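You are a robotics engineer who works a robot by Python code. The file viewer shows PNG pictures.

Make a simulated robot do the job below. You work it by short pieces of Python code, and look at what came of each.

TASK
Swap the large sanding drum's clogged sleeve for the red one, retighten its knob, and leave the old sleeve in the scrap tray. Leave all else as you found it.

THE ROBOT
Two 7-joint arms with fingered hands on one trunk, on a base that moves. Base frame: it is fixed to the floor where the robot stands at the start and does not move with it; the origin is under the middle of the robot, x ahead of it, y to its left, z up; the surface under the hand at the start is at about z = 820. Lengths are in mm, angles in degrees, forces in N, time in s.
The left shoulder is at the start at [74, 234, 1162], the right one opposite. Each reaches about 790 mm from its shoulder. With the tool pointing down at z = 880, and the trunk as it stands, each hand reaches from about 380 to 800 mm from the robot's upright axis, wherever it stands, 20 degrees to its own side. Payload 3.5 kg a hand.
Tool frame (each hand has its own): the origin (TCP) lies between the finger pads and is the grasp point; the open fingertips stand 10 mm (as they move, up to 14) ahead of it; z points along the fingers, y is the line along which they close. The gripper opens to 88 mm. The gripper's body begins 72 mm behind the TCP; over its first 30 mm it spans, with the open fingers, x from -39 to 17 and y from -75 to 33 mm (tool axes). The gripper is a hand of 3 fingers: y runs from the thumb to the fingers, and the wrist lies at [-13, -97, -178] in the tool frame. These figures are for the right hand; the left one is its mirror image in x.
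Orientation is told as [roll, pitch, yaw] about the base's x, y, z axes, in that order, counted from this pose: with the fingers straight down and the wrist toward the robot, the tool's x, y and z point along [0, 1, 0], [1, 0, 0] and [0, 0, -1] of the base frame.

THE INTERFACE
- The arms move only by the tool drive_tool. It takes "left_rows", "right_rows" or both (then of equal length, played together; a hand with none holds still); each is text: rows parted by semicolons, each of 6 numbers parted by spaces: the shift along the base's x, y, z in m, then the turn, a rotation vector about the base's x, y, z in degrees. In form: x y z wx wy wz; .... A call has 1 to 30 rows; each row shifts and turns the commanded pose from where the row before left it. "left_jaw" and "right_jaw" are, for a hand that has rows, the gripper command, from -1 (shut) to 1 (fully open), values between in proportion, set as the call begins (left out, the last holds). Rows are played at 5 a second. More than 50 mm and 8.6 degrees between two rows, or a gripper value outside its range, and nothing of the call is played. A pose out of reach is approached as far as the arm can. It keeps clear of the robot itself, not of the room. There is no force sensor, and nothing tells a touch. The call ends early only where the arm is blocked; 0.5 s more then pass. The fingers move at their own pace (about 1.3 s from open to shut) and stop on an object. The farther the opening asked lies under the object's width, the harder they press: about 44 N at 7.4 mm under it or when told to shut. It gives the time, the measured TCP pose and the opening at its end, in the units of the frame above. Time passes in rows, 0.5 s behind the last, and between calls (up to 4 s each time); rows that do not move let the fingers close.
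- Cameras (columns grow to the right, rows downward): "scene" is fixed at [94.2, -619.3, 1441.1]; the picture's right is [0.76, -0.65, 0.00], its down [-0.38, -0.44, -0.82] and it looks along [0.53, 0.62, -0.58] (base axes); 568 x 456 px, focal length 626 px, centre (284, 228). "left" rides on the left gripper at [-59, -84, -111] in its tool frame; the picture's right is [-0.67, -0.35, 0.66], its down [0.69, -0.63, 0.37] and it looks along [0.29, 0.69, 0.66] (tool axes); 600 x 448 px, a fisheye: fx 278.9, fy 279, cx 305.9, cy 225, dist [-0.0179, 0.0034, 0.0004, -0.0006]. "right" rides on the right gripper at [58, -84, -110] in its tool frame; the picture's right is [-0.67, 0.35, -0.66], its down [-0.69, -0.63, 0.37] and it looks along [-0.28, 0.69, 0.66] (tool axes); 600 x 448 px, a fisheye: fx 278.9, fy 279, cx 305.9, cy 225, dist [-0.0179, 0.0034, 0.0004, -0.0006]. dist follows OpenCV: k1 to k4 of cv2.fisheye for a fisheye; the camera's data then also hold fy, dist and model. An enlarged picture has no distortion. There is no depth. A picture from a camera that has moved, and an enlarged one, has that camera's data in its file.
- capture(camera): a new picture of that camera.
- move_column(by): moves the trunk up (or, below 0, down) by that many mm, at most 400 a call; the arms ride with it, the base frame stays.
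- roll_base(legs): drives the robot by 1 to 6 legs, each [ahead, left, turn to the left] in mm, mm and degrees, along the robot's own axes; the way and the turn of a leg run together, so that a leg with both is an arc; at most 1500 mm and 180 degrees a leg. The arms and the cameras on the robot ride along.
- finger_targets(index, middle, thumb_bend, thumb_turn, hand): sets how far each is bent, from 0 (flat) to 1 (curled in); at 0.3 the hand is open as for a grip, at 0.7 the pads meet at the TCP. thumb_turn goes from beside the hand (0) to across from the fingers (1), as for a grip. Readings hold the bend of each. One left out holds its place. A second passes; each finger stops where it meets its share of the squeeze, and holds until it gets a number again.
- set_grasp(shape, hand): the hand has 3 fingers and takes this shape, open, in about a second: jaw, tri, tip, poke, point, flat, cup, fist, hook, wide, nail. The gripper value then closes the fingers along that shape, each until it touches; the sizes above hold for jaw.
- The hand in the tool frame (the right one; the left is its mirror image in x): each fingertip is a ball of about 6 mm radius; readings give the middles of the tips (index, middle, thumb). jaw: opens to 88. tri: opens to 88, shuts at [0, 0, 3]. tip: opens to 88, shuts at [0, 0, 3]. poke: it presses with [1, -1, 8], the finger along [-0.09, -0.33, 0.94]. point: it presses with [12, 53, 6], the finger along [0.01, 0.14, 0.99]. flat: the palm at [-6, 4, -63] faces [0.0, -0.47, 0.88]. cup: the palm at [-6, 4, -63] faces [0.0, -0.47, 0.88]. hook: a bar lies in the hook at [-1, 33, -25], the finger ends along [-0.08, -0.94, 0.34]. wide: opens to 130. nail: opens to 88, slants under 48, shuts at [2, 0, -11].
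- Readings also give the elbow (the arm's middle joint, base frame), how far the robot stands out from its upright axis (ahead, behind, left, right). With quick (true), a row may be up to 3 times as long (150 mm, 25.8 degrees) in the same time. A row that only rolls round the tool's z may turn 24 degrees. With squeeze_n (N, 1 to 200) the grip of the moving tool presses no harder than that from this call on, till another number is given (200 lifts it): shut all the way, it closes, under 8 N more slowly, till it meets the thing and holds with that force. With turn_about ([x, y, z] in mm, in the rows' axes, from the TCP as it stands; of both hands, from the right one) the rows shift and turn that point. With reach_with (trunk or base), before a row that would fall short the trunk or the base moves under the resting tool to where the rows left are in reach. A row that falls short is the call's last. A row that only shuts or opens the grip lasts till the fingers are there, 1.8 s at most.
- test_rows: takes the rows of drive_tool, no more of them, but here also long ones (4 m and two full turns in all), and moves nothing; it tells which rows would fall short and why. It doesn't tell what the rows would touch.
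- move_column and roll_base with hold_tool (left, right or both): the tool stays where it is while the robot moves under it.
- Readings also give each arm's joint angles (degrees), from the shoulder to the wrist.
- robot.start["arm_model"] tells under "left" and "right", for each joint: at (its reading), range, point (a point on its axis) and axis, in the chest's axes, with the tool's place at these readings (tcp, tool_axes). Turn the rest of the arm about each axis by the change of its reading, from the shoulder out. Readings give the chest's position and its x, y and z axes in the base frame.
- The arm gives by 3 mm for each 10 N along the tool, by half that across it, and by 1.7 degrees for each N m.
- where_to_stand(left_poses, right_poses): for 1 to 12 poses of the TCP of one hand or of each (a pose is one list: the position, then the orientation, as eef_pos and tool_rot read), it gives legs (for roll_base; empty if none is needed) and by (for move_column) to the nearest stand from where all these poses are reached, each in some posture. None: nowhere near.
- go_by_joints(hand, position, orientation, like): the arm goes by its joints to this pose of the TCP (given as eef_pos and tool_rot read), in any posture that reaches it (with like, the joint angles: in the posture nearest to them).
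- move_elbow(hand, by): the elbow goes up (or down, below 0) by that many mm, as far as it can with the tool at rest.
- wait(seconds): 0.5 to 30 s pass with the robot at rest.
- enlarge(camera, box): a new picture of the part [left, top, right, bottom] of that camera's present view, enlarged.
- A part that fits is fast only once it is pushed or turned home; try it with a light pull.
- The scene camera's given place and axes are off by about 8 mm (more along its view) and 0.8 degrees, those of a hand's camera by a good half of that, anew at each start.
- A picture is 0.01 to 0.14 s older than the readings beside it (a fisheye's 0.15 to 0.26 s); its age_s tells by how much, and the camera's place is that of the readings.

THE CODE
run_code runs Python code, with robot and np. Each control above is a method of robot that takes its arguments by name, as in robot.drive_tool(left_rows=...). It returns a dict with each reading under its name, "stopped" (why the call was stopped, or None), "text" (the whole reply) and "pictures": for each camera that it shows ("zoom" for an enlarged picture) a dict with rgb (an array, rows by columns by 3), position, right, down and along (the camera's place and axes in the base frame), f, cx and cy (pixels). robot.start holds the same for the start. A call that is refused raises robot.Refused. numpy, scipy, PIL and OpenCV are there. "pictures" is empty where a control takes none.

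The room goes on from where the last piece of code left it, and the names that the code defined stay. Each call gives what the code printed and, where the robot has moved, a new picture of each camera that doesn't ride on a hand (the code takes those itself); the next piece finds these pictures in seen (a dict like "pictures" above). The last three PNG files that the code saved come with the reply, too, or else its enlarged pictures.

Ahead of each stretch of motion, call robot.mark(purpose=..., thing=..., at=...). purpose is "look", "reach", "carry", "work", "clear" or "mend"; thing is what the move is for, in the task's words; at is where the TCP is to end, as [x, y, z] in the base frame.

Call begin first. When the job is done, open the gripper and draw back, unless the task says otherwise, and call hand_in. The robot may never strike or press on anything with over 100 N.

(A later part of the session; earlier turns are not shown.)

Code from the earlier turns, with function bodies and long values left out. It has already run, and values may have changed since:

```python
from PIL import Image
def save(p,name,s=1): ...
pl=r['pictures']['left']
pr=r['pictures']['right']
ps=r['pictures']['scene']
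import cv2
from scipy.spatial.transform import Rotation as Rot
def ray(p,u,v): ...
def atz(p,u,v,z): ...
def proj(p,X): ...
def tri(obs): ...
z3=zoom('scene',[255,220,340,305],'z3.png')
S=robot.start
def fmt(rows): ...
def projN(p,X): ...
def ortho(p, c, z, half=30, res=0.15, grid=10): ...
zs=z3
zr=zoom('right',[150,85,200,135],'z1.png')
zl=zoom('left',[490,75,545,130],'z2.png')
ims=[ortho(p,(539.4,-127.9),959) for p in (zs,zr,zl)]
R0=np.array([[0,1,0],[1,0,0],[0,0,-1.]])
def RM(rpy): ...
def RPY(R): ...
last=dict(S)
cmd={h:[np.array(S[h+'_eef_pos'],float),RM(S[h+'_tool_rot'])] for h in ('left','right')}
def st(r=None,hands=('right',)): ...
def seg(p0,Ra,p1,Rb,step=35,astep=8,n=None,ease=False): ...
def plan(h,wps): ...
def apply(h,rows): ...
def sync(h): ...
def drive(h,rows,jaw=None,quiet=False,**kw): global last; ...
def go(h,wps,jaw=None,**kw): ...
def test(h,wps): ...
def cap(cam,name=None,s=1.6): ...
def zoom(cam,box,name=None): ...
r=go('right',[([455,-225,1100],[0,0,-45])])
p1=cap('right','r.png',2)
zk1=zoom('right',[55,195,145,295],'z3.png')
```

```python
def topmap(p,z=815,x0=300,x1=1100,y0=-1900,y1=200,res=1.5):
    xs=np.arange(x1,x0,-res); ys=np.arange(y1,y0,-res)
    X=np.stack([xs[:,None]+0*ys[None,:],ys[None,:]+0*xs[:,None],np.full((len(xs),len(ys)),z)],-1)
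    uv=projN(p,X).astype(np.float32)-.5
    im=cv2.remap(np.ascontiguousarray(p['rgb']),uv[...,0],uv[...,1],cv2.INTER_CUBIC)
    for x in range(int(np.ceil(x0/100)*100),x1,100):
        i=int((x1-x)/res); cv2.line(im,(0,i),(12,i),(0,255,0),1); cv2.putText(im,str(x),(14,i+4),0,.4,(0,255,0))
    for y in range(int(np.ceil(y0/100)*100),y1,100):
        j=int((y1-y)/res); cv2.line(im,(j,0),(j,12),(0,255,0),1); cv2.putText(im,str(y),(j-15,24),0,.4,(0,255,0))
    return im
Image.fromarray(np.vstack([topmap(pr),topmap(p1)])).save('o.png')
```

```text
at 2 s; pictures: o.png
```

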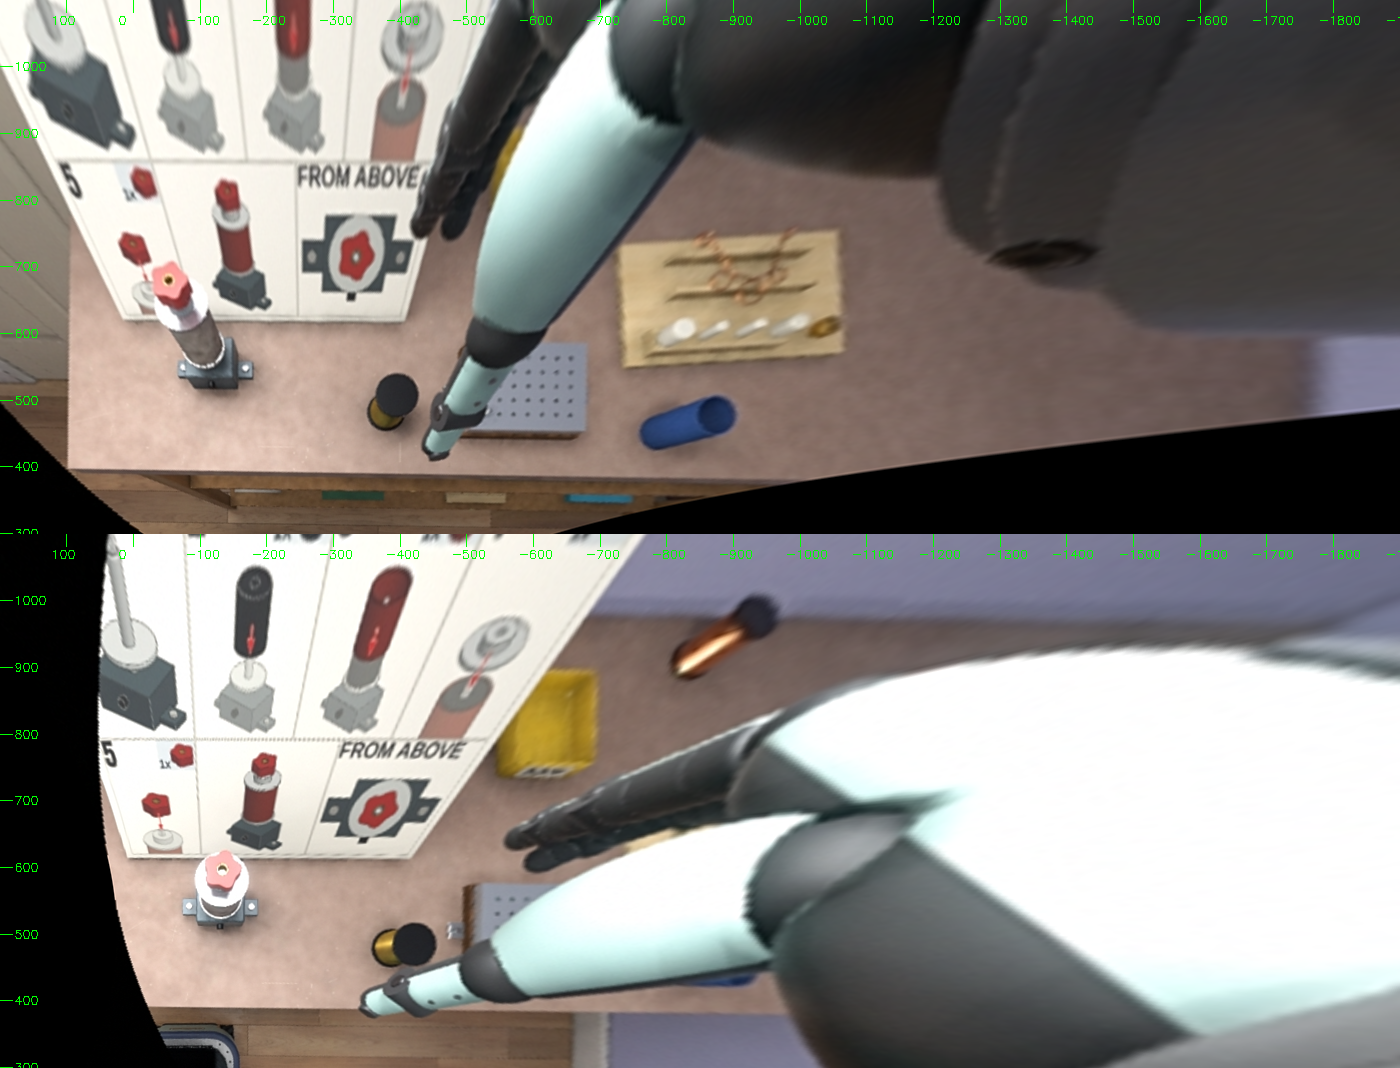

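```python
test('right',[([539,-128,1020],[0,0,-83]),([539,-128,958],None),([539,-128,958],[0,0,25],dict(n=5)),([539,-128,958],[0,0,133],dict(n=5))])
AM=S['arm_model']
def fk(h,q,r=None):
    r=r or last; m=AM[h]; T=np.eye(4); pts=[]
    for a0,qq,pt,ax in zip(m['at'],q,m['point'],m['axis']):
        pts.append((T@np.r_[pt,1])[:3])
        R=Rot.from_rotvec(np.array(ax)/np.linalg.norm(ax)*np.radians(qq-a0)).as_matrix(); M=np.eye(4); M[:3,:3]=R; M[:3,3]=pt-R@pt; T=T@M
    C=np.array(r['chest axes']).T; c=np.array(r['chest position'])
    return c+C@(T@np.r_[m['tcp'],1])[:3], C@T[:3,:3]@np.array(m['tool_axes']).T, [c+C@p for p in pts]
p,R,pts=fk('right',last['right_joint angles']); print(p,RPY(R),np.array(pts))
print(tri([(p1,202/2,443/2),(pr,279/1.6,171/1.6)]))
print('z',tri([(zk1,371,190),(zr,320,294)]), tri([(zk1,371,190),(zr,320,294),(zl,241,321),(zs,278,93)]))
```

```text
right hand would fall short: row 1, 2, 3, 4, 5, 6, 7, 8, 9, 10, 11, 12, 13, 14, 15, 16, 17 (row 1: joint 2 at its end (1 is at the shoulder); short by 24.0 mm and 6.0 degrees; another posture of the arm reaches the last pose; with reach_with the robot looks for a place from which the rows are in reach)
right fingertips at the last pose, as now bent (base frame): [[501.0, -95.0, 959.0], [510.0, -85.0, 957.0], [572.0, -164.0, 959.0]]
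[ 451.15 -223.78 1105.54] [  0.24  -0.18 -44.87] [[  52.05 -172.4  1145.04]
 [  39.35 -238.2  1152.02]
 [  86.32 -292.78 1206.66]
 [ 217.46 -400.9  1334.6 ]
 [ 282.51 -330.55 1329.06]
 [ 372.59 -164.53 1282.94]
 [ 396.26 -187.84 1239.18]]
(array([ 535.36, -128.58,  965.61]), [0.9, 0.9])
z (array([ 535.41, -128.53,  965.84]), [0.7, 0.7]) (array([ 539.07, -128.2 ,  959.23]), [1.1, 3.1, 0.8, 2.0])
at 2 s; pictures: scene
```

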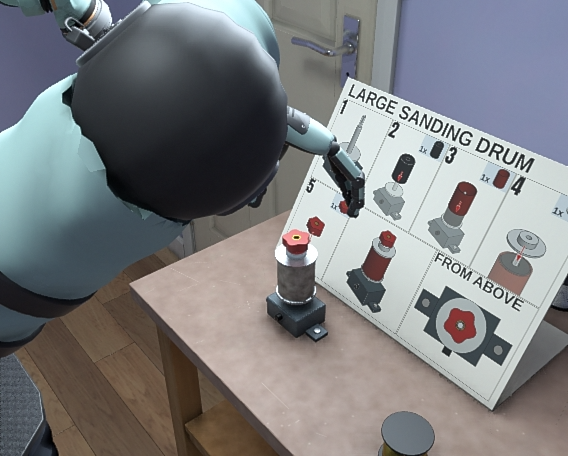

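```python
from scipy.optimize import least_squares
def mkfk(h):
    m=AM[h]; at=np.array(m['at']); P=np.array(m['point']); A=np.array(m['axis']); A=A/np.linalg.norm(A,axis=1)[:,None]
    Ks=[np.array([[0,-a[2],a[1]],[a[2],0,-a[0]],[-a[1],a[0],0]]) for a in A]; tcp=np.array(m['tcp']); TA=np.array(m['tool_axes']).T
    def f(q):
        R=np.eye(3); t=np.zeros(3); pts=[]; axs=[]
        for i in range(7):
            pts.append(R@P[i]+t); axs.append(R@A[i]); th=np.radians(q[i]-at[i])
            Ri=np.eye(3)+np.sin(th)*Ks[i]+(1-np.cos(th))*Ks[i]@Ks[i]
            t=t+R@(P[i]-Ri@P[i]); R=R@Ri
        return R@tcp+t,R@TA,np.array(pts),np.array(axs)
    return f
FK={h:mkfk(h) for h in ('left','right')}
def ik(h,p,R,q0,c=None,C=None,it=60):
    c=np.array(last['chest position']) if c is None else c; C=np.array(last['chest axes']).T if C is None else C
    pc=C.T@(np.array(p)-c); Rc=C.T@R; q=np.array(q0,float); rg=np.array(AM[h]['range'])
    for _ in range(it):
        x,Rq,pts,axs=FK[h](q); e=np.r_[(pc-x)/200,Rot.from_matrix(Rc@Rq.T).as_rotvec()]
        if np.linalg.norm(e)<1e-3: return q,c+C@pts[3]
        J=np.vstack([np.cross(axs,x-pts).T/200,axs.T])
        dq=J.T@np.linalg.solve(J@J.T+1e-3*np.eye(6),e); dq*=min(1,.4/np.abs(dq).max())
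        q=np.clip(q+np.degrees(dq),rg[:,0],rg[:,1])
    return None,None
rng=np.random.default_rng(0); rg=np.array(AM['right']['range'])
import matplotlib; matplotlib.use('Agg'); import matplotlib.pyplot as plt
fig,ax=plt.subplots(2,2,figsize=(14,10)); sols={}
for a,dz in zip(ax.T,(0,150)):
    L=[]
    for yaw in range(-140,181,10):
        for k in range(40):
            q,e=ik('right',[539,-128,958-dz],RM([0,0,yaw]),rng.uniform(rg[:,0],rg[:,1]),it=40)
            if q is not None: L.append(np.r_[yaw,e+[0,0,dz],q,np.min(np.minimum(q-rg[:,0],rg[:,1]-q))])
    L=np.array(L); sols[dz]=L
    for aa,m in zip(a,(L[:,9]<0,L[:,9]>=0)):
        s=aa.scatter(L[m,0]+rng.uniform(-2,2,m.sum()),L[m,3],c=L[m,-1],vmin=0,vmax=40,s=12); aa.set_title(f'dz {dz}'); aa.grid()
plt.savefig('o.png')
```

```text
Traceback (most recent call last):
  File "code13", line 26, in <module>
    import matplotlib; matplotlib.use('Agg'); import matplotlib.pyplot as plt
    ^^^^^^^^^^^^^^^^^
ModuleNotFoundError: No module named 'matplotlib'
at 2 s; pictures: none, as the robot has not moved
```

```python
sols={}
np.set_printoptions(precision=0,suppress=True,linewidth=200)
for dz in (0,150):
    L=[]
    for yaw in range(-120,181,20):
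        for k in range(50):
            q,e=ik('right',[539,-128,958-dz],RM([0,0,yaw]),rng.uniform(rg[:,0],rg[:,1]),it=40)
            if q is not None: L.append(np.r_[yaw,e+[0,0,dz],q,np.min(np.minimum(q-rg[:,0],rg[:,1]-q))])
    L=np.array(L); sols[dz]=L; print('dz',dz)
    for yaw in range(-120,181,20):
        M=L[(L[:,0]==yaw)&(L[:,2]<-150)]
        for sg in (-1,1):
            N=M[np.sign(M[:,9])==sg]
            if len(N): 
                b=N[np.argmax(N[:,-1])]; print(yaw,sg,len(N),'elbow z',N[:,3].min().round(),N[:,3].max().round(),'best',b[1:])
np.set_printoptions(precision=2,suppress=True,linewidth=200)
```

```text
dz 0
-120 1 10 elbow z 1184.0 1259.0 best [ 369. -213. 1231.  112.   25. -114.   59. -109.  129.  -61.   33.]
-100 -1 3 elbow z 1166.0 1271.0 best [ 376. -262. 1166.   96.   30.  -80.   71.  154. -164. -128.    0.]
-100 1 7 elbow z 1177.0 1251.0 best [ 370. -239. 1231.  110.   30. -106.   71. -125.  128.  -69.   36.]
-80 -1 4 elbow z 1149.0 1297.0 best [ 347. -208. 1297.  126.   27. -128.   82.  138.  -95.  172.    0.]
-80 1 8 elbow z 1179.0 1311.0 best [ 366. -261. 1240.  111.   34. -104.   83. -131.  120.  -74.   33.]
-60 -1 4 elbow z 1114.0 1278.0 best [ 354. -266. 1278.  118.   37. -114.   93.  118.  -99.  167.    5.]
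-60 1 10 elbow z 1123.0 1311.0 best [ 344. -238. 1306.  126.   33. -125.   93. -111.   87.  -70.   22.]
-40 -1 5 elbow z 1049.0 1358.0 best [ 336. -262. 1318.  127.   38. -126.  102.  104.  -75.  148.   21.]
-40 1 4 elbow z 1174.0 1305.0 best [ 340. -277. 1305.  124.   40. -121.  102. -123.   81.  -77.   26.]
-20 -1 4 elbow z 930.0 1124.0 best [ 335. -368. 1083.   71.   44.  -54.  108.   85. -127.  130.   36.]
-20 1 11 elbow z 999.0 1343.0 best [ 331. -307. 1309.  124.   46. -122.  108. -129.   68.  -84.   25.]
0 -1 6 elbow z 922.0 1351.0 best [ 299. -336.  981.   53.   30.  -26.  110.   72. -129.   92.   34.]
0 1 9 elbow z 920.0 1364.0 best [ 327. -383. 1238.  104.   58.  -99.  111. -141.   72. -111.   23.]
20 -1 7 elbow z 925.0 1341.0 best [ 279. -294.  941.   47.   19.  -10.  108.   71. -127.   59.   36.]
20 1 8 elbow z 1050.0 1255.0 best [ 314. -395. 1255.  109.   62. -106.  110. -129.   49. -125.   34.]
40 -1 8 elbow z 932.0 1284.0 best [ 290. -364.  987.   51.   35.  -20.  104.   86. -106.   40.   40.]
40 1 9 elbow z 935.0 1345.0 best [ 307. -414. 1233.  102.   65.  -99.  106. -109.   41. -160.   12.]
60 -1 9 elbow z 952.0 1166.0 best [ 296. -351.  985.   52.   32.  -15.   97.   98. -110.   18.   47.]
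60 1 5 elbow z 943.0 1315.0 best [ 306. -428. 1149.   79.   62.  -67.   98. -102.   59.  155.   17.]
80 -1 7 elbow z 962.0 1304.0 best [ 310. -349. 1006.   56.   33.  -18.   87.  112. -114.   -1.   50.]
80 1 16 elbow z 963.0 1319.0 best [ 315. -406. 1093.   69.   52.  -48.   88. -105.   83.  119.   53.]
100 -1 10 elbow z 989.0 1300.0 best [ 328. -342. 1033.   63.   34.  -23.   76.  127. -121.  -17.   37.]
100 1 14 elbow z 989.0 1300.0 best [ 333. -385. 1119.   77.   50.  -58.   77.  -93.   90.   91.   67.]
120 -1 4 elbow z 1026.0 1252.0 best [ 353. -351. 1169.   91.   47.  -81.   65.  163.  -96.  -60.    1.]
120 1 4 elbow z 1052.0 1272.0 best [ 352. -353. 1150.   87.   46.  -72.   65.  -85.  101.   62.   63.]
140 -1 5 elbow z 1072.0 1247.0 best [ 366. -250. 1247.  115.   31. -139.   53. -146. -102.  -99.    8.]
140 1 9 elbow z 1079.0 1252.0 best [ 367. -311. 1166.   93.   39.  -82.   54.  -86.  116.   33.   48.]
160 -1 3 elbow z 1203.0 1229.0 best [ 370. -210. 1229.  114.   22. -147.   43. -137. -120. -108.    0.]
160 1 9 elbow z 1128.0 1219.0 best [ 375. -257. 1195.  103.   31. -107.   43.  -77.  126.    2.   38.]
180 -1 1 elbow z 1204.0 1204.0 best [ 374. -211. 1204.  109.   22. -126.   37. -155. -134. -107.    9.]
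180 1 11 elbow z 1155.0 1216.0 best [ 374. -214. 1202.  108.   23. -122.   38.  -78.  135.  -26.   25.]
dz 150
-120 -1 9 elbow z 1184.0 1256.0 best [ 367. -205. 1239.   86.   16.  -92.   43.  134. -131. -147.   25.]
-120 1 9 elbow z 1217.0 1261.0 best [ 370. -194. 1261.   92.   15. -108.   43. -119.  121.  -56.   38.]
-100 -1 2 elbow z 1169.0 1169.0 best [ 343. -233. 1169.   69.   16.  -57.   58.  113. -164. -140.    0.]
-100 1 8 elbow z 1223.0 1324.0 best [ 375. -214. 1278.   94.   19. -108.   58. -125.  113.  -59.   39.]
-80 -1 3 elbow z 1134.0 1235.0 best [ 366. -263. 1235.   82.   26.  -87.   72.  106. -126. -170.    2.]
-80 1 7 elbow z 1084.0 1354.0 best [ 376. -209. 1321.  103.   20. -122.   71. -115.   93.  -57.   25.]
-60 -1 6 elbow z 1055.0 1346.0 best [ 236. -179. 1055.   41.   -5.  -14.   81.   18. -136.  126.   18.]
-60 1 9 elbow z 1078.0 1354.0 best [ 377. -244. 1322.  101.   27. -117.   83. -132.   90.  -63.   30.]
-40 -1 9 elbow z 1037.0 1346.0 best [ 290. -308. 1106.   51.   25.  -48.   91.   57. -129.  138.   34.]
-40 1 9 elbow z 1132.0 1391.0 best [ 375. -248. 1350.  106.   29. -126.   92. -134.   74.  -62.   21.]
-20 -1 8 elbow z 1037.0 1398.0 best [ 266. -328. 1090.   45.   27.  -42.   97.   47. -112.  107.   47.]
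-20 1 8 elbow z 1032.0 1349.0 best [ 251. -310. 1070.   41.   22.  -35.   97.  147.  114. -154.   17.]
0 -1 11 elbow z 1023.0 1387.0 best [ 259. -360. 1100.   44.   33.  -42.  100.   48.  -95.   83.   44.]
0 1 6 elbow z 1025.0 1371.0 best [ 178. -171. 1025.   29.  -11.    1.   99.  136.   98.  155.   12.]
20 -1 12 elbow z 1028.0 1333.0 best [ 226. -333. 1059.   35.   25.  -25.   99.   50.  -89.   44.   45.]
20 1 7 elbow z 1029.0 1365.0 best [ 344. -370. 1315.   92.   50. -111.  100. -154.   42. -105.   10.]
40 -1 18 elbow z 1032.0 1384.0 best [ 251. -379. 1104.   42.   37.  -35.   95.   68.  -74.   24.   49.]
40 1 6 elbow z 1042.0 1361.0 best [ 205. -156. 1042.   36.  -14.   20.   94.  152.  109.  100.    9.]
60 -1 11 elbow z 1061.0 1379.0 best [ 260. -371. 1107.   43.   35.  -31.   87.   85.  -78.   -4.   57.]
60 1 15 elbow z 1046.0 1379.0 best [ 294. -409. 1192.   59.   50.  -61.   88. -114.   52.  149.   23.]
80 -1 5 elbow z 1069.0 1344.0 best [ 294. -381. 1157.   55.   41.  -47.   78.  108.  -73.  -29.   56.]
80 1 10 elbow z 1065.0 1340.0 best [ 326. -390. 1246.   74.   50.  -83.   78.  -76.   48.  112.   60.]
100 -1 14 elbow z 1089.0 1342.0 best [ 308. -343. 1148.   56.   33.  -39.   65.  117.  -95.  -45.   47.]
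100 1 12 elbow z 1089.0 1342.0 best [ 339. -362. 1237.   75.   44.  -81.   66.  -73.   67.   81.   64.]
120 -1 14 elbow z 1125.0 1314.0 best [ 327. -298. 1154.   61.   25.  -33.   51.  122. -116.  -57.   42.]
120 1 8 elbow z 1121.0 1210.0 best [ 346. -322. 1210.   72.   35.  -68.   52.  -93.   94.   54.   50.]
140 -1 12 elbow z 1160.0 1276.0 best [ 350. -259. 1186.   70.   21.  -42.   35.  131. -127.  -73.   33.]
140 1 13 elbow z 1162.0 1277.0 best [ 366. -266. 1236.   83.   27.  -91.   36.  -80.  105.   24.   34.]
at 2 s; pictures: none, as the robot has not moved
```

```python
def test(h,wps):
    r=robot.test_rows(**{h+'_rows':fmt(plan(h,wps))}); print(r['text'].split('\n')[0][:400])
for y0 in (-11,-47,-83):
    print(y0)
    test('right',[([539,-128,1000],[0,0,y0],dict(n=4)),([539,-128,958],None,dict(n=1)),([539,-128,958],[0,0,25],dict(n=5)),([539,-128,958],[0,0,133],dict(n=5)),([539,-128,958],[0,0,25],dict(n=5)),([539,-128,958],[0,0,-83],dict(n=8))])
test('right',[([470,-200,1030],[0,0,-45],dict(n=2)),([539,-128,1000],[0,0,-83],dict(n=4)),([539,-128,958],None,dict(n=1)),([539,-128,958],[0,0,25],dict(n=5)),([539,-128,958],[0,0,133],dict(n=5)),([539,-128,958],[0,0,25],dict(n=5)),([539,-128,958],[0,0,-83],dict(n=8))])
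```

```text
-11
right hand would fall short: row 1, 2, 3, 4, 5, 6, 7, 8, 9, 10, 11, 12, 13, 14, 15, 16, 17, 18, 19, 20, 21, 22, 23, 24, 25, 26, 27, 28 (row 1: joint 2 at its end (1 is at the shoulder); short by 22.0 mm and 4.0 degrees; another posture of the arm reaches the last pose; with reach_with the robot looks for a place from which the rows are in reach)
-47
right hand would fall short: row 1, 2, 3, 4, 5, 6, 7, 8, 9, 10, 11, 12, 13, 14, 15, 16, 17, 18, 19, 20, 21, 22, 23, 24, 25, 26, 27, 28 (row 1: joint 2 at its end (1 is at the shoulder); short by 31.0 mm and 0.0 degrees; another posture of the arm reaches the last pose; with reach_with the robot looks for a place from which the rows are in reach)
-83
right hand would fall short: row 1, 2, 3, 4, 5, 6, 7, 8, 9, 10, 11, 12, 13, 14, 15, 16, 17, 18, 19, 20, 21, 22, 23, 24, 25, 26, 27, 28 (row 1: joint 2 at its end (1 is at the shoulder); short by 34.0 mm and 8.0 degrees; another posture of the arm reaches the last pose; with reach_with the robot looks for a place from which the rows are in reach)
right hand would fall short: row 1, 2, 3, 4, 5, 6, 7, 8, 9, 10, 11, 12, 13, 14, 15, 16, 17, 18, 19, 20, 21, 22, 23, 24, 25, 26, 27, 28, 29, 30 (row 1: joint 2 at its end (1 is at the shoulder); short by 19.0 mm and 0.0 degrees; another posture of the arm reaches the last pose; with reach_with the robot looks for a place from which the rows are in reach)
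at 2 s; pictures: scene
```

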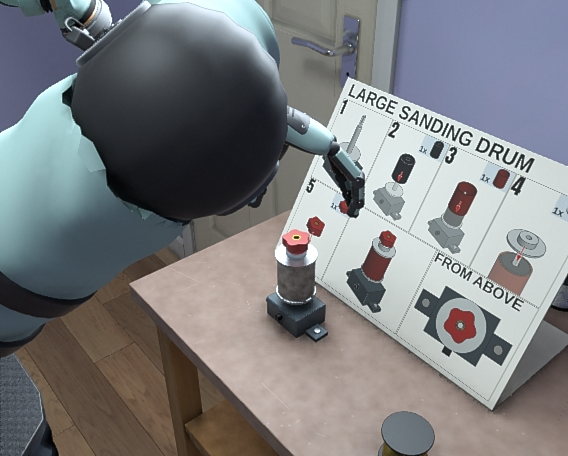

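```python
np.set_printoptions(precision=0,suppress=True,linewidth=200)
q0=np.array(last['right_joint angles'])
for tgt,yaw,like in (([530,-135,1030],-47,[90,50,-80,100,100,-120,150]),([530,-135,1030],-11,[71,44,-54,108,85,-127,120]),([530,-135,1030],-83,[115,35,-110,85,130,-110,165])):
    q1,e=ik('right',tgt,RM([0,0,yaw]),like); print(yaw,q1,e)
    if q1 is None: continue
    for s in np.linspace(0,1,9):
        p,R,pts=fk('right',q0+(q1-q0)*s); print('  ',p,RPY(R),'elb',pts[3],'wr',pts[5])
np.set_printoptions(precision=2,suppress=True,linewidth=200)
```

```text
-47 [ 103.   49.  -81.  102.  117. -130.  166.] [ 350. -340. 1231.]
   [ 451. -224. 1106.] [  0.  -0. -45.] elb [ 217. -401. 1335.] wr [ 373. -165. 1283.]
   [ 455. -341. 1158.] [  8.  -5. -63.] elb [ 153. -446. 1340.] wr [ 371. -259. 1323.]
   [ 437. -432. 1167.] [ 15.  -0. -77.] elb [ 107. -488. 1309.] wr [ 358. -350. 1334.]
   [ 429. -477. 1130.] [ 18.   9. -84.] elb [  95. -519. 1254.] wr [ 357. -414. 1309.]
   [ 447. -463. 1074.] [ 16.  19. -85.] elb [ 121. -532. 1196.] wr [ 382. -431. 1263.]
   [ 482. -396. 1029.] [ 13.  25. -79.] elb [ 179. -519. 1156.] wr [ 427. -389. 1224.]
   [ 513. -300. 1008.] [ 10.  24. -69.] elb [ 251. -480. 1148.] wr [ 466. -298. 1206.]
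   [ 526. -205. 1011.] [  6.  16. -58.] elb [ 314. -417. 1175.] wr [ 477. -182. 1206.]
   [ 530. -135. 1030.] [  0.   0. -47.] elb [ 350. -340. 1231.] wr [ 455.  -73. 1208.]
-11 [  76.   49.  -47.  112.   95. -128.  121.] [ 334. -384. 1118.]
   [ 451. -224. 1106.] [  0.  -0. -45.] elb [ 217. -401. 1335.] wr [ 373. -165. 1283.]
   [ 457. -331. 1156.] [  5.  -7. -55.] elb [ 159. -446. 1336.] wr [ 368. -249. 1319.]
   [ 441. -418. 1171.] [  9.  -7. -64.] elb [ 114. -487. 1307.] wr [ 353. -330. 1331.]
   [ 430. -472. 1147.] [ 12.  -3. -68.] elb [  93. -518. 1256.] wr [ 345. -392. 1313.]
   [ 438. -479. 1100.] [ 12.   3. -66.] elb [ 105. -534. 1195.] wr [ 356. -420. 1275.]
   [ 467. -438. 1052.] [ 12.   8. -58.] elb [ 146. -530. 1140.] wr [ 386. -404. 1235.]
   [ 503. -356. 1022.] [ 11.   9. -45.] elb [ 208. -502. 1105.] wr [ 423. -342. 1208.]
   [ 528. -248. 1017.] [  8.   7. -29.] elb [ 276. -452. 1097.] wr [ 444. -244. 1202.]
   [ 530. -135. 1030.] [ -0.   0. -11.] elb [ 334. -384. 1118.] wr [ 432. -129. 1208.]
-83 [ 134.   31. -128.   84.  147. -102.  172.] [ 323. -218. 1341.]
   [ 451. -224. 1106.] [  0.  -0. -45.] elb [ 217. -401. 1335.] wr [ 373. -165. 1283.]
   [ 452. -357. 1151.] [ 11.   2. -69.] elb [ 143. -455. 1336.] wr [ 377. -289. 1327.]
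   [ 435. -441. 1134.] [ 17.  18. -86.] elb [  98. -502. 1288.] wr [ 367. -404. 1321.]
   [ 442. -446. 1069.] [ 15.  37. -95.] elb [ 107. -529. 1218.] wr [ 383. -464. 1263.]
   [ 474. -369. 1007.] [   3.   50. -100.] elb [ 166. -524. 1162.] wr [ 438. -438. 1194.]
   [ 495. -250.  973.] [ -11.   53. -101.] elb [ 250. -481. 1148.] wr [ 498. -336. 1157.]
   [ 492. -150.  961.] [-16.  44. -94.] elb [ 322. -406. 1185.] wr [ 524. -205. 1153.]
   [ 494. -112.  967.] [-12.  25. -85.] elb [ 351. -313. 1259.] wr [ 518.  -97. 1168.]
   [ 530. -135. 1030.] [ -0.   0. -83.] elb [ 323. -218. 1341.] wr [ 506.  -40. 1208.]
at 2 s; pictures: none, as the robot has not moved
```

```python
robot.mark(purpose='reach',thing='knob',at=[537,-128,955])
try:
    last=robot.go_by_joints(hand='right',position=[530,-130,1035],orientation=[0,0,-11],like=[70,44,-42,112,90,-128,115])
    cmd['right']=[np.array([530.,-130,1035]),RM([0,0,-11])]; print(last['text'])
    p2=cap('right','r.png',2)
except robot.Refused as e: print('refused',e)
```

```text
time: 5.6
left_eef_pos: [464.3, 119.0, 1091.1]
left_tool_rot: [0.0, 0.1, 0.1]
left_width: 87.6
left_shape: jaw
left_bend: [0.3, 0.3, 0.3, 0.97]
left_fingertips: [[-5.2, 49.2, 2.3], [9.1, 49.4, 3.1], [-1.1, -50.4, 1.4]]
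left_joint angles: [96.6, 62.7, -59.6, 124.2, 109.3, -114.1, 119.2]
left_elbow: [308.9, 412.7, 1223.3]
right_eef_pos: [529.8, -130.1, 1033.7]
right_tool_rot: [-0.2, 0.1, -10.9]
right_width: 87.5
right_shape: jaw
right_bend: [0.3, 0.3, 0.3, 0.97]
right_fingertips: [[5.4, 48.6, 1.7], [-8.7, 50.1, 3.0], [0.3, -49.2, 0.9]]
right_joint angles: [78.2, 49.0, -47.6, 111.9, 98.0, -129.9, 123.6]
right_elbow: [336.0, -380.0, 1125.8]
trunk travel left (down, up): [-225.0, 230.0]
robot x, y, heading: [1.0, 0.5, -0.1]
stands out: [593.0, 230.0, 474.0, 450.0]
chest position: [17.3, -0.2, 1146.9]
chest axes: [[0.9895, 0.0, -0.1447], [-0.0001, 1.0, -0.0002], [0.1447, 0.0002, 0.9895]]
at 6 s; pictures: scene, r.png
```

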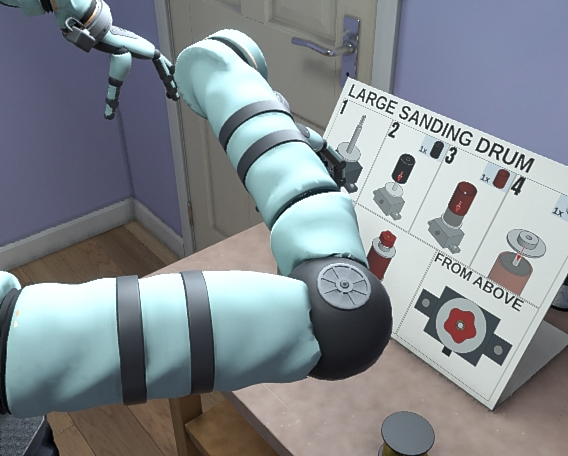

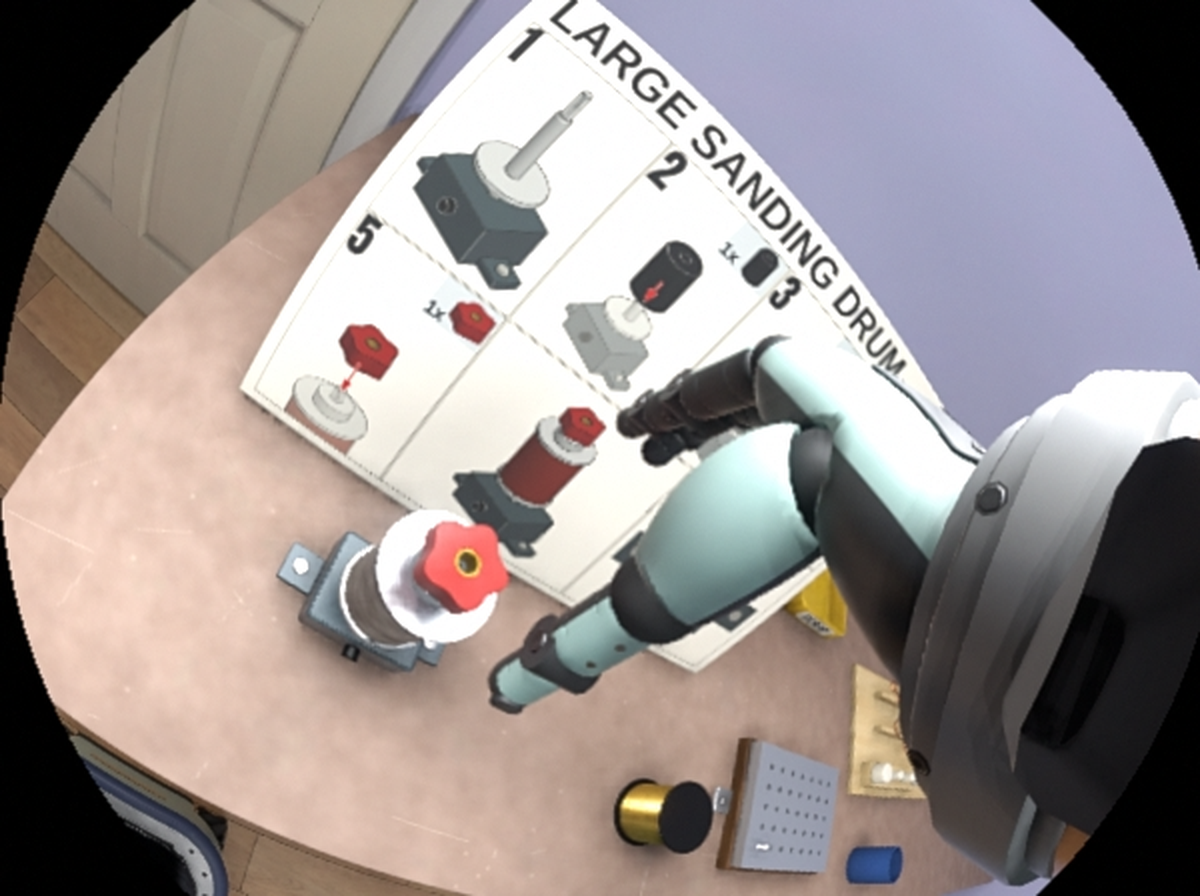

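```python
zk2=zoom('right',[195,240,265,325],'z1.png')
zf=zoom('right',[235,190,355,370],'z2.png')
pl3=cap('left')
O=np.array([617,11.,815]); U=np.array([0.005,-1,0]); U/=np.linalg.norm(U); V=np.array([768-617,0,1079.5-815]); V-=U*(U@V); V/=np.linalg.norm(V)
RES=.6
def prect(p):
    a=np.arange(-10,430,RES); b=np.arange(320,-10,-RES)
    X=O+a[None,:,None]*U+b[:,None,None]*V
    uv=projN(p,X).astype(np.float32)-.5
    return cv2.remap(np.ascontiguousarray(p['rgb']),uv[...,0],uv[...,1],cv2.INTER_CUBIC)
def p2X(i,j): return O+(-10+i*RES)*U+(320-j*RES)*V
rs=[prect(p) for p in (pr,p1,p2,pl,ps)]
Image.fromarray(np.vstack([np.hstack(rs[:3]),np.hstack(rs[3:]+[rs[0]*0])])).resize((1650,825)).save('o.png')
```

```text
at 6 s; pictures: z1.png, z2.png, o.png
```

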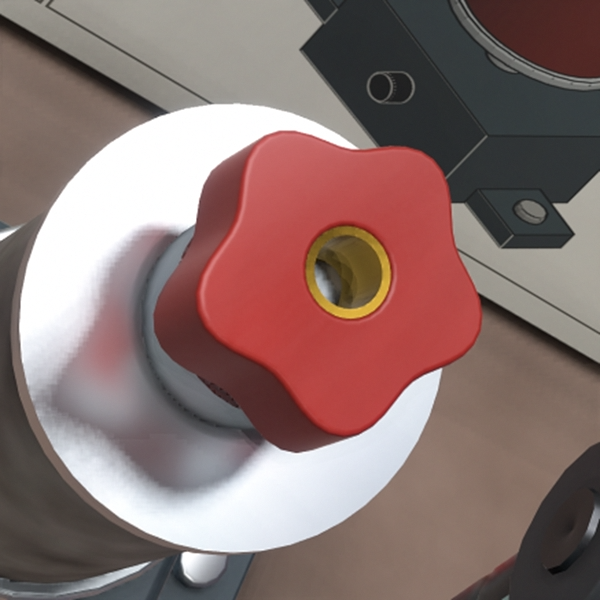

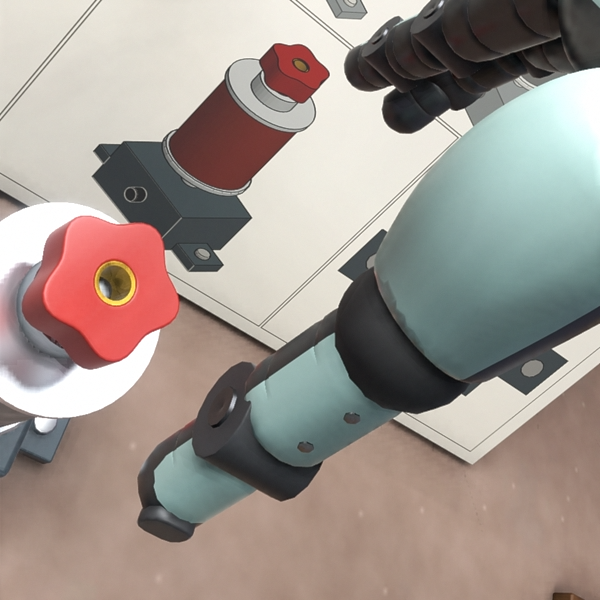

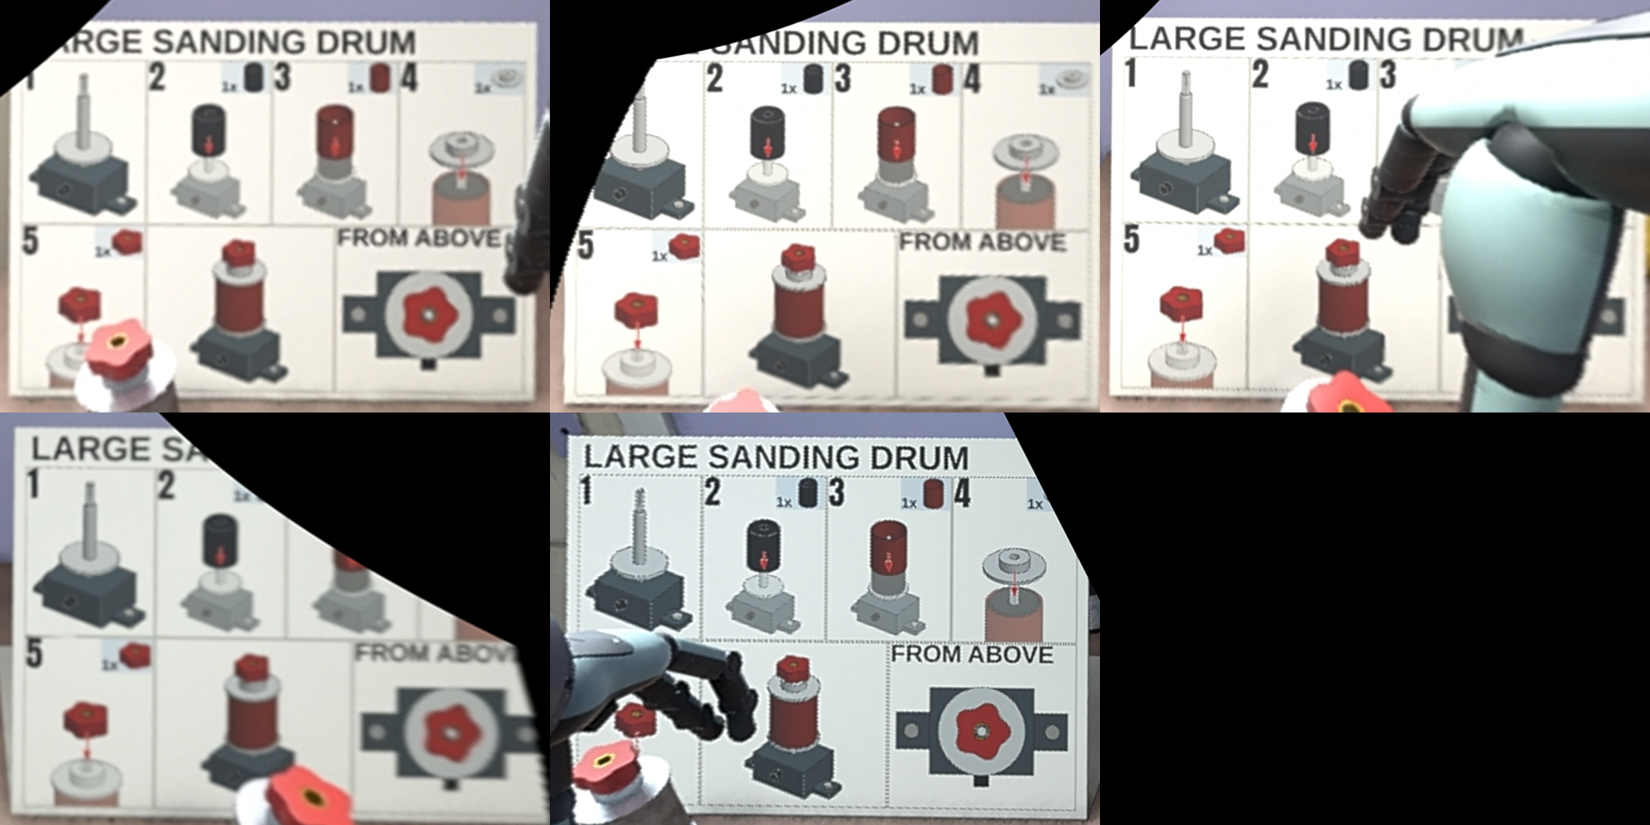

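```python
def gray(im,s=1.5): return cv2.GaussianBlur(cv2.cvtColor(im,cv2.COLOR_RGB2GRAY).astype(np.float32),(0,0),s)
ref=gray(rs[0]); ref2=gray(rs[1])
mask=np.zeros(ref.shape,np.uint8); mask[40:500,40:680]=255
F=cv2.goodFeaturesToTrack(ref2,120,0.02,22,mask=mask,blockSize=15).reshape(-1,2).astype(int)
def match(im,i,j,w=22,s=28):
    T=ref2[j-w:j+w+1,i-w:i+w+1]; g=cv2.copyMakeBorder(im,s,s,s,s,cv2.BORDER_REPLICATE)
    Wn=g[j-w:j+w+1+2*s,i-w:i+w+1+2*s]
    m=cv2.matchTemplate(Wn,T,cv2.TM_CCOEFF_NORMED); b,a=np.unravel_index(np.argmax(m),m.shape)
    if m[b,a]<.92 or min(a,b)==0 or max(a,b)==2*s: return None
    da=.5*(m[b,a-1]-m[b,a+1])/(m[b,a-1]-2*m[b,a]+m[b,a+1]); db=.5*(m[b-1,a]-m[b+1,a])/(m[b-1,a]-2*m[b,a]+m[b+1,a])
    return i+a+da-s,j+b+db-s
OBS=[]  # (point name, cam, view id, picture, u, v, sigma in rad)
def addposter(cam,vid,p):
    g=gray(prect(p)); n=0
    for k,(i,j) in enumerate(F):
        m=match(g,i,j)
        if m is None: continue
        uv=proj(p,p2X(*m)); OBS.append((f'P{k}',cam,vid,p,uv[0],uv[1],0.0015)); n+=1
    print(cam,vid,n)
for cam,vid,p in (('right',0,pr),('right',1,p1),('right',2,p2),('left',10,pl),('scene',20,ps)): addposter(cam,vid,p)
for cam,vid,p,u,v in (('right',0,zr,320,294),('right',1,zk1,371,190),('right',2,zk2,348,272),('left',10,zl,241,321),('scene',20,zs,278,93)):
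    OBS.append(('knob',cam,vid,p,u,v,0.0006))
for o in (('boltR','right',0,pr,267/1.6,288/1.6),('boltR','right',1,zk1,523,335),('boltR','scene',20,ps,317.5,331),
          ('boltL','right',1,zk1,140,350),('boltL','right',2,p2,150.5,283),('boltL','left',10,pl,811/1.6,297/1.6)): OBS.append(o+(0.002,))
def camM(p): return np.array([p['right'],p['down'],p['along']]).T
def corr(p,x,xv=None):
    q=dict(p); M=camM(p); u,_,vt=np.linalg.svd(M); M=u@vt
    if xv is not None: x=x+xv
    q['position']=np.array(p['position'])+M@x[:3]; M=M@Rot.from_rotvec(np.radians(x[3:])).as_matrix()
    q['right'],q['down'],q['along']=M.T; return q
CAL={c:np.zeros(6) for c in ('right','left','scene')}
def C(p,cam='right'): return corr(p,CAL[cam])
def BA(extra=None):
    from collections import Counter
    cnt=Counter(o[0] for o in OBS); obs=[o for o in OBS if cnt[o[0]]>=2]; names=sorted({o[0] for o in obs}); vids=sorted({o[2] for o in obs})
    X0=np.array([tri([(C(o[3],o[1]),o[4],o[5]) for o in obs if o[0]==n])[0] for n in names])
    cams=['right','left','scene']; ni=np.array([names.index(o[0]) for o in obs]); ci=np.array([cams.index(o[1]) for o in obs]); vi=np.array([vids.index(o[2]) for o in obs])
    Ms=[]
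    for o in obs:
        u,_,vt=np.linalg.svd(camM(o[3])); Ms.append(u@vt)
    Ms=np.array(Ms); Ps=np.array([o[3]['position'] for o in obs]); D=np.array([np.linalg.solve(camM(o[3]),ray(o[3],o[4],o[5])) for o in obs]); sg=np.array([o[6] for o in obs])
    pri=np.array([[3,3,3,.35,.35,.35],[3,3,3,.35,.35,.35],[6,6,10,.6,.6,.6]]); pv=np.array([.3,.3,.3,.08,.08,.08]); nv=len(vids)
    def res(x):
        c=x[:18].reshape(3,6); v=x[18:18+6*nv].reshape(nv,6); X=x[18+6*nv:].reshape(-1,3); cc=c[ci]+v[vi]
        d=np.einsum('nji,nj->ni',Ms,X[ni]-Ps)-cc[:,:3]; d=Rot.from_rotvec(-np.radians(cc[:,3:])).apply(d); d/=np.linalg.norm(d,axis=1)[:,None]
        e=(d-D)/sg[:,None]; e=e/np.sqrt(np.sqrt(1+(e**2).sum(1)/4))[:,None]
        ex=extra(c,dict(zip(names,X))) if extra else []
        return np.r_[e.ravel(),(c/pri).ravel(),(v/pv).ravel(),ex]
    x0=np.r_[np.concatenate([CAL[c] for c in cams]),np.zeros(6*nv),X0.ravel()]
    s=least_squares(res,x0,max_nfev=25); x=s.x; cov=np.linalg.inv(s.jac.T@s.jac); sd=np.sqrt(np.diag(cov))
    for i,c in enumerate(cams): CAL[c]=x[6*i:6*i+6]; print(c,CAL[c],'+-',sd[6*i:6*i+6])
    print('rms',np.sqrt(np.mean(s.fun[:3*len(obs)]**2)*1.5),'views',x[18:18+6*nv].reshape(nv,6))
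    X=x[18+6*nv:].reshape(-1,3); SD=sd[18+6*nv:].reshape(-1,3)
    for n,p,d in zip(names,X,SD):
        if n[0]!='P': print(n,p,'+-',d)
    return dict(zip(names,X))
PTS=BA()
def toolpt(r,h,v): return np.array(r[h+'_eef_pos'])+RM(r[h+'_tool_rot'])@np.array(v)
for t in last['right_fingertips']: print(proj(zf,toolpt(last,'right',t)),proj(C(zf),toolpt(last,'right',t)))
```

```text
right 0 106
right 1 120
right 2 52
left 10 81
scene 20 94
right [-1.94  2.15 -9.13 -0.03 -0.17  0.08] +- [1.49 1.11 1.52 0.13 0.13 0.13]
left [ 2.54  3.83  1.54  0.03 -0.44 -0.25] +- [1.61 1.35 1.63 0.17 0.16 0.16]
scene [-2.26 -0.39  0.59  0.39 -0.53 -0.09] +- [3.31 3.23 2.24 0.21 0.24 0.19]
rms 0.6682027154659421 views [[ 0.17 -0.13 -0.3   0.14  0.06  0.08]
 [-0.27 -0.07  0.04 -0.09 -0.11  0.02]
 [ 0.08  0.22  0.16 -0.05  0.04 -0.1 ]
 [ 0.03  0.04  0.02  0.   -0.02 -0.01]
 [-0.01 -0.    0.    0.01 -0.01 -0.  ]]
boltL [534.97 -73.91 832.09] +- [1.35 1.16 3.48]
boltR [ 534.95 -165.42  827.33] +- [1.46 1.16 3.17]
knob [ 534.59 -120.19  962.4 ] +- [0.9  0.85 2.22]
[373.19  84.69] [382.43  75.83]
[412.54 125.75] [419.83 115.2 ]
[180.18 538.23] [207.77 491.74]
at 6 s; pictures: none, as the robot has not moved
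```

```python
def circ(p,c,rad,n=72,R=None):
    a=np.linspace(0,2*np.pi,n+1); P=np.stack([np.cos(a),np.sin(a),0*a],1)*rad
    if R is not None: P=P@R.T
    return projN(p,np.array(c)+P)
def draw(im,uv,col,s=1): cv2.polylines(im,[np.round((uv*s-.5)*16).astype(np.int32)],False,col,1,cv2.LINE_AA,4)
def ball(p,c,rad=6):
    d=np.array(c)-p['position']; d/=np.linalg.norm(d); a=np.cross(d,[0,0,1.]); a/=np.linalg.norm(a); return circ(p,c,rad,R=np.array([a,np.cross(d,a),d]).T)
za=zoom('right',[298,192,350,244]); zb=zoom('right',[235,315,285,365])
ims=[]
for z in (za,zb):
    im=(255*(z['rgb']/255.)**.6).astype(np.uint8).copy()
    for t in last['right_fingertips']:
        draw(im,ball(z,toolpt(last,'right',t)),(255,0,0)); draw(im,ball(C(z),toolpt(last,'right',t)),(0,255,0))
    ims.append(im); print(z['f'],z['cx'],z['cy'])
Image.fromarray(np.hstack(ims)).save('o.png')
```

```text
2238.3 152.2 357.2
2238.3 708.2 -709.5
at 6 s; pictures: o.png
```

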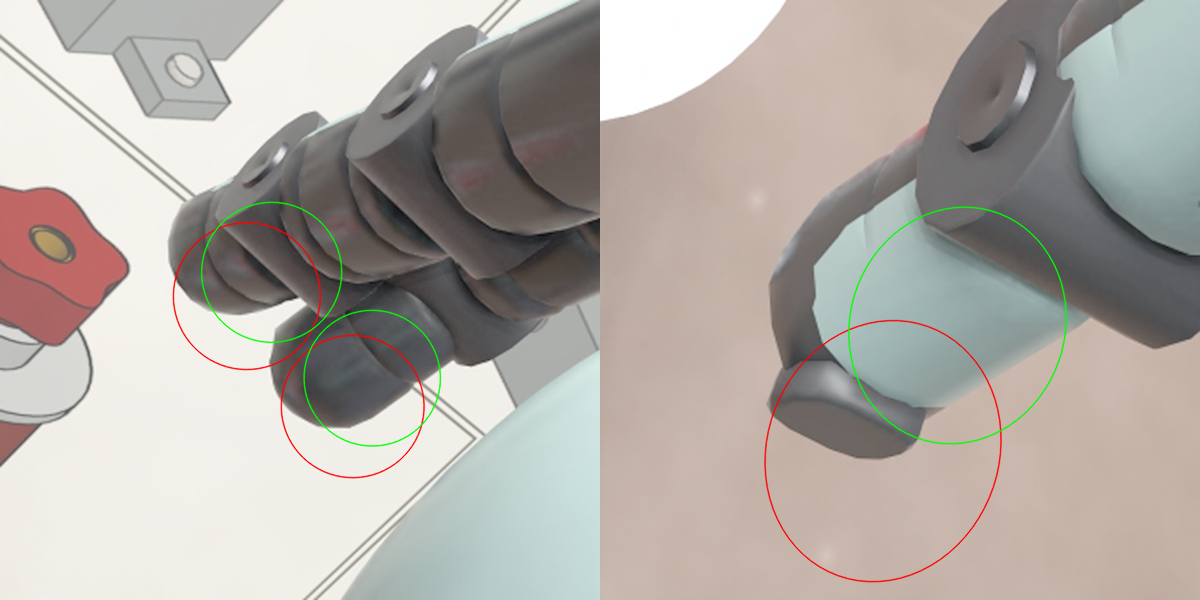

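```python
TIPOBS=[]
for z,t,(u,v) in ((za,0,(232,250)),(za,1,(335,365)),(zb,2,(270,320))):
    TIPOBS.append((0,z,toolpt(last,'right',last['right_fingertips'][t]),u,v))
zc=zoom('left',[260,190,312,242]); zd=zoom('left',[327,325,377,375])
ims=[]
for z in (zc,zd):
    im=(255*(z['rgb']/255.)**.6).astype(np.uint8).copy()
    for t in last['left_fingertips']:
        draw(im,ball(z,toolpt(last,'left',t)),(255,0,0)); draw(im,ball(C(z,'left'),toolpt(last,'left',t)),(0,255,0))
    ims.append(im)
Image.fromarray(np.hstack(ims)).save('o.png')
```

```text
at 6 s; pictures: o.png
```

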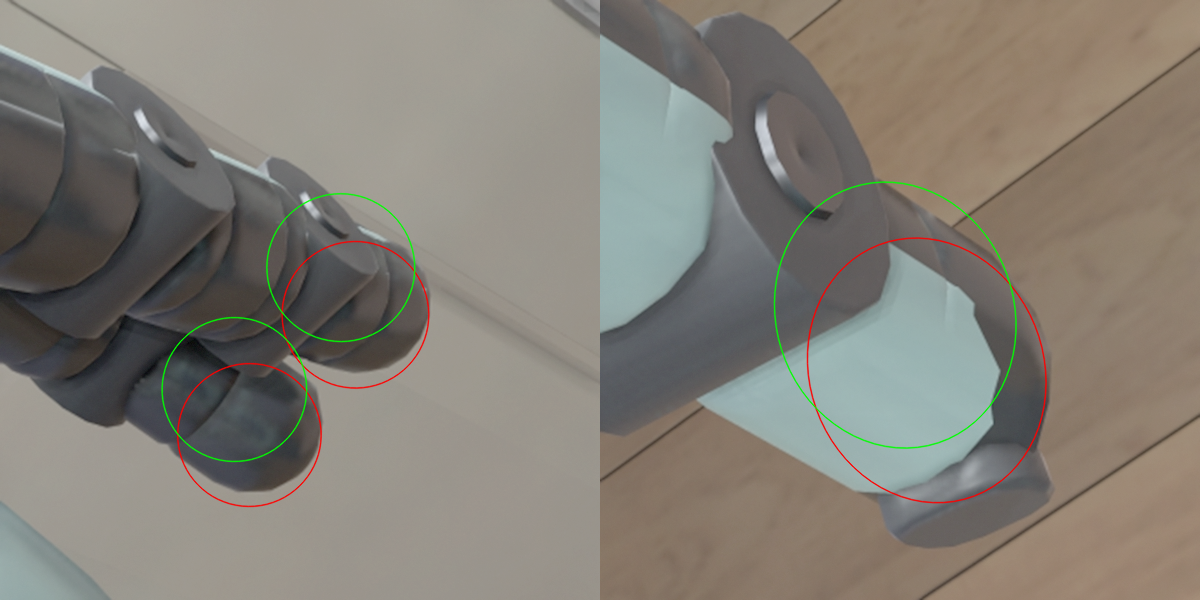

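```python
for z,t,(u,v) in ((zc,0,(363,305)),(zc,1,(253,425)),(zd,2,(340,385))):
    TIPOBS.append((1,z,toolpt(last,'left',last['left_fingertips'][t]),u,v))
def tipres(c,P):
    out=[]
    for ci,z,X,u,v in TIPOBS:
        q=corr(z,c[ci]); d=X-q['position']; out+=list((ray(q,u,v)*np.linalg.norm(d)-d)/1.0)
    return out
import inspect
src='''
def BA(extra=None,verbose=True):
    from collections import Counter
    cnt=Counter(o[0] for o in OBS); obs=[o for o in OBS if cnt[o[0]]>=2]; names=sorted({o[0] for o in obs}); vids=sorted({o[2] for o in obs})
    X0=np.array([tri([(C(o[3],o[1]),o[4],o[5]) for o in obs if o[0]==n])[0] for n in names])
    cams=['right','left','scene']; ni=np.array([names.index(o[0]) for o in obs]); ci=np.array([cams.index(o[1]) for o in obs]); vi=np.array([vids.index(o[2]) for o in obs])
    Ms=[]
    for o in obs:
        u,_,vt=np.linalg.svd(camM(o[3])); Ms.append(u@vt)
    Ms=np.array(Ms); Ps=np.array([o[3]['position'] for o in obs]); D=np.array([np.linalg.solve(camM(o[3]),ray(o[3],o[4],o[5])) for o in obs]); sg=np.array([o[6] for o in obs])
    pri=np.array([[3,3,8,.35,.35,.35],[3,3,8,.35,.35,.35],[6,6,14,.6,.6,.6]]); pv=np.array([.4,.4,.4,.1,.1,.1]); nv=len(vids)
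    def res(x):
        c=x[:18].reshape(3,6); v=x[18:18+6*nv].reshape(nv,6); X=x[18+6*nv:].reshape(-1,3); cc=c[ci]+v[vi]
        d=np.einsum('nji,nj->ni',Ms,X[ni]-Ps)-cc[:,:3]; d=Rot.from_rotvec(-np.radians(cc[:,3:])).apply(d); d/=np.linalg.norm(d,axis=1)[:,None]
        e=(d-D)/sg[:,None]; e=e/np.sqrt(np.sqrt(1+(e**2).sum(1)/4))[:,None]
        ex=extra(c,dict(zip(names,X))) if extra else []
        return np.r_[e.ravel(),(c/pri).ravel(),(v/pv).ravel(),ex]
    x0=np.r_[np.concatenate([CAL[c] for c in cams]),np.zeros(6*nv),X0.ravel()]
    s=least_squares(res,x0,max_nfev=15); x=s.x; cov=np.linalg.inv(s.jac.T@s.jac); sd=np.sqrt(np.diag(cov))
    for i,c in enumerate(cams): CAL[c]=x[6*i:6*i+6]; print(c,CAL[c],'+-',sd[6*i:6*i+6])
    print('rms',np.sqrt(np.mean(s.fun[:3*len(obs)]**2)*1.5),'views',x[18:18+6*nv].reshape(nv,6))
    X=x[18+6*nv:].reshape(-1,3); SD=sd[18+6*nv:].reshape(-1,3)
    for n,p,d in zip(names,X,SD):
        if n[0]!='P': print(n,p,'+-',d)
    if extra: print('extra',np.array(extra(x[:18].reshape(3,6),dict(zip(names,X)))))
    return dict(zip(names,X))
'''
exec(src)
PTS=BA(tipres)
Kc=PTS['knob']
Image.fromarray(np.hstack([ortho(C(zk2),Kc,Kc[2]),ortho(C(zk1),Kc,Kc[2]),ortho(C(zs,'scene'),Kc,Kc[2])])).save('o.png')
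```

```text
right [  1.3    1.81 -10.88  -0.17  -0.12   0.2 ] +- [0.6  0.62 0.89 0.14 0.13 0.13]
left [ 0.79  1.12 -0.27  0.18 -0.33 -0.1 ] +- [0.69 0.74 1.07 0.17 0.16 0.15]
scene [-2.93 -2.12 -0.8   0.42 -0.43  0.03] +- [3.32 3.05 2.05 0.22 0.24 0.19]
rms 0.6695240009809829 views [[ 0.03 -0.16 -0.63  0.19 -0.02  0.07]
 [-0.4  -0.43  0.32 -0.08 -0.09  0.05]
 [ 0.14  0.23  0.18 -0.04  0.06 -0.09]
 [ 0.18  0.12 -0.13 -0.   -0.   -0.01]
 [-0.01 -0.01 -0.    0.01 -0.01  0.  ]]
boltL [534.49 -75.61 836.6 ] +- [1.3  0.87 2.84]
boltR [ 534.17 -166.87  831.63] +- [1.44 0.98 2.46]
knob [ 534.01 -121.78  966.35] +- [0.78 0.58 1.08]
extra [ 1.37  0.99  0.8   0.8   0.35  0.56 -1.01  1.47 -1.07  0.06 -0.38 -0.11  0.19 -0.15  0.13 -1.57  0.06 -0.44]
at 6 s; pictures: o.png
```

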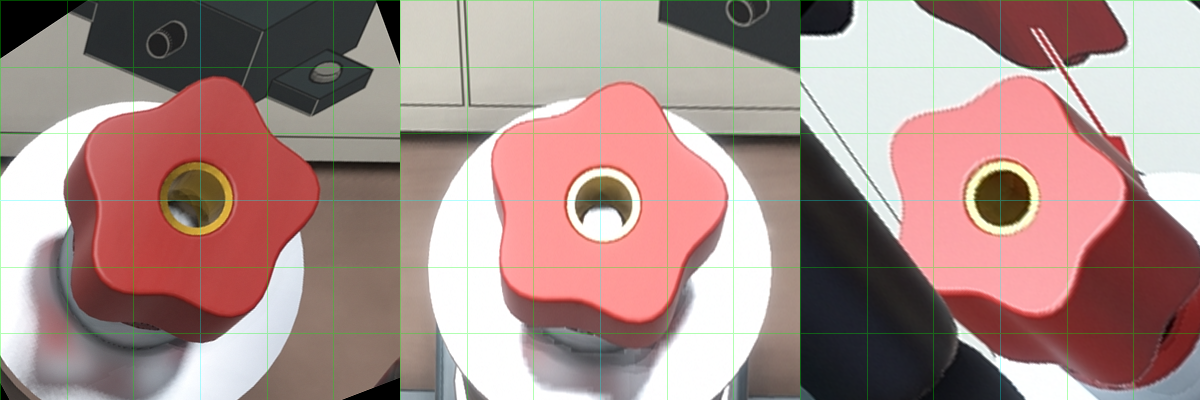

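```python
def overlay(p,cs,s=1.5,gam=1):
    im=np.array(Image.fromarray((255*(p['rgb']/255.)**gam).astype(np.uint8)).resize((int(p['rgb'].shape[1]*s),int(p['rgb'].shape[0]*s)),Image.LANCZOS))
    for c,rad,col in cs: draw(im,circ(p,c,rad),col,s)
    return im
zld=zoom('left',[485,80,560,200])
AX=Kc[:2].copy()
def stack(L,ax=None): 
    ax=AX if ax is None else ax
    return [([ax[0],ax[1],z],r,c) for z,r,c in L]
G=(0,255,0);B=(0,200,255);Y=(255,255,0)
L=[(966.3,18.6,G),(955,18.6,G),(950.5,13.5,B),(940,13.5,B),(940,28,Y),(937,28,Y),(872,25.5,G),(872,28,B),(869,28,B)]
a=overlay(C(zs,'scene'),stack(L),1.97); b=overlay(C(zld,'left'),stack(L),1.5)
Image.fromarray(np.hstack([a[:898,200:900],b[:898]])).save('o.png')
```

```text
at 6 s; pictures: o.png
```

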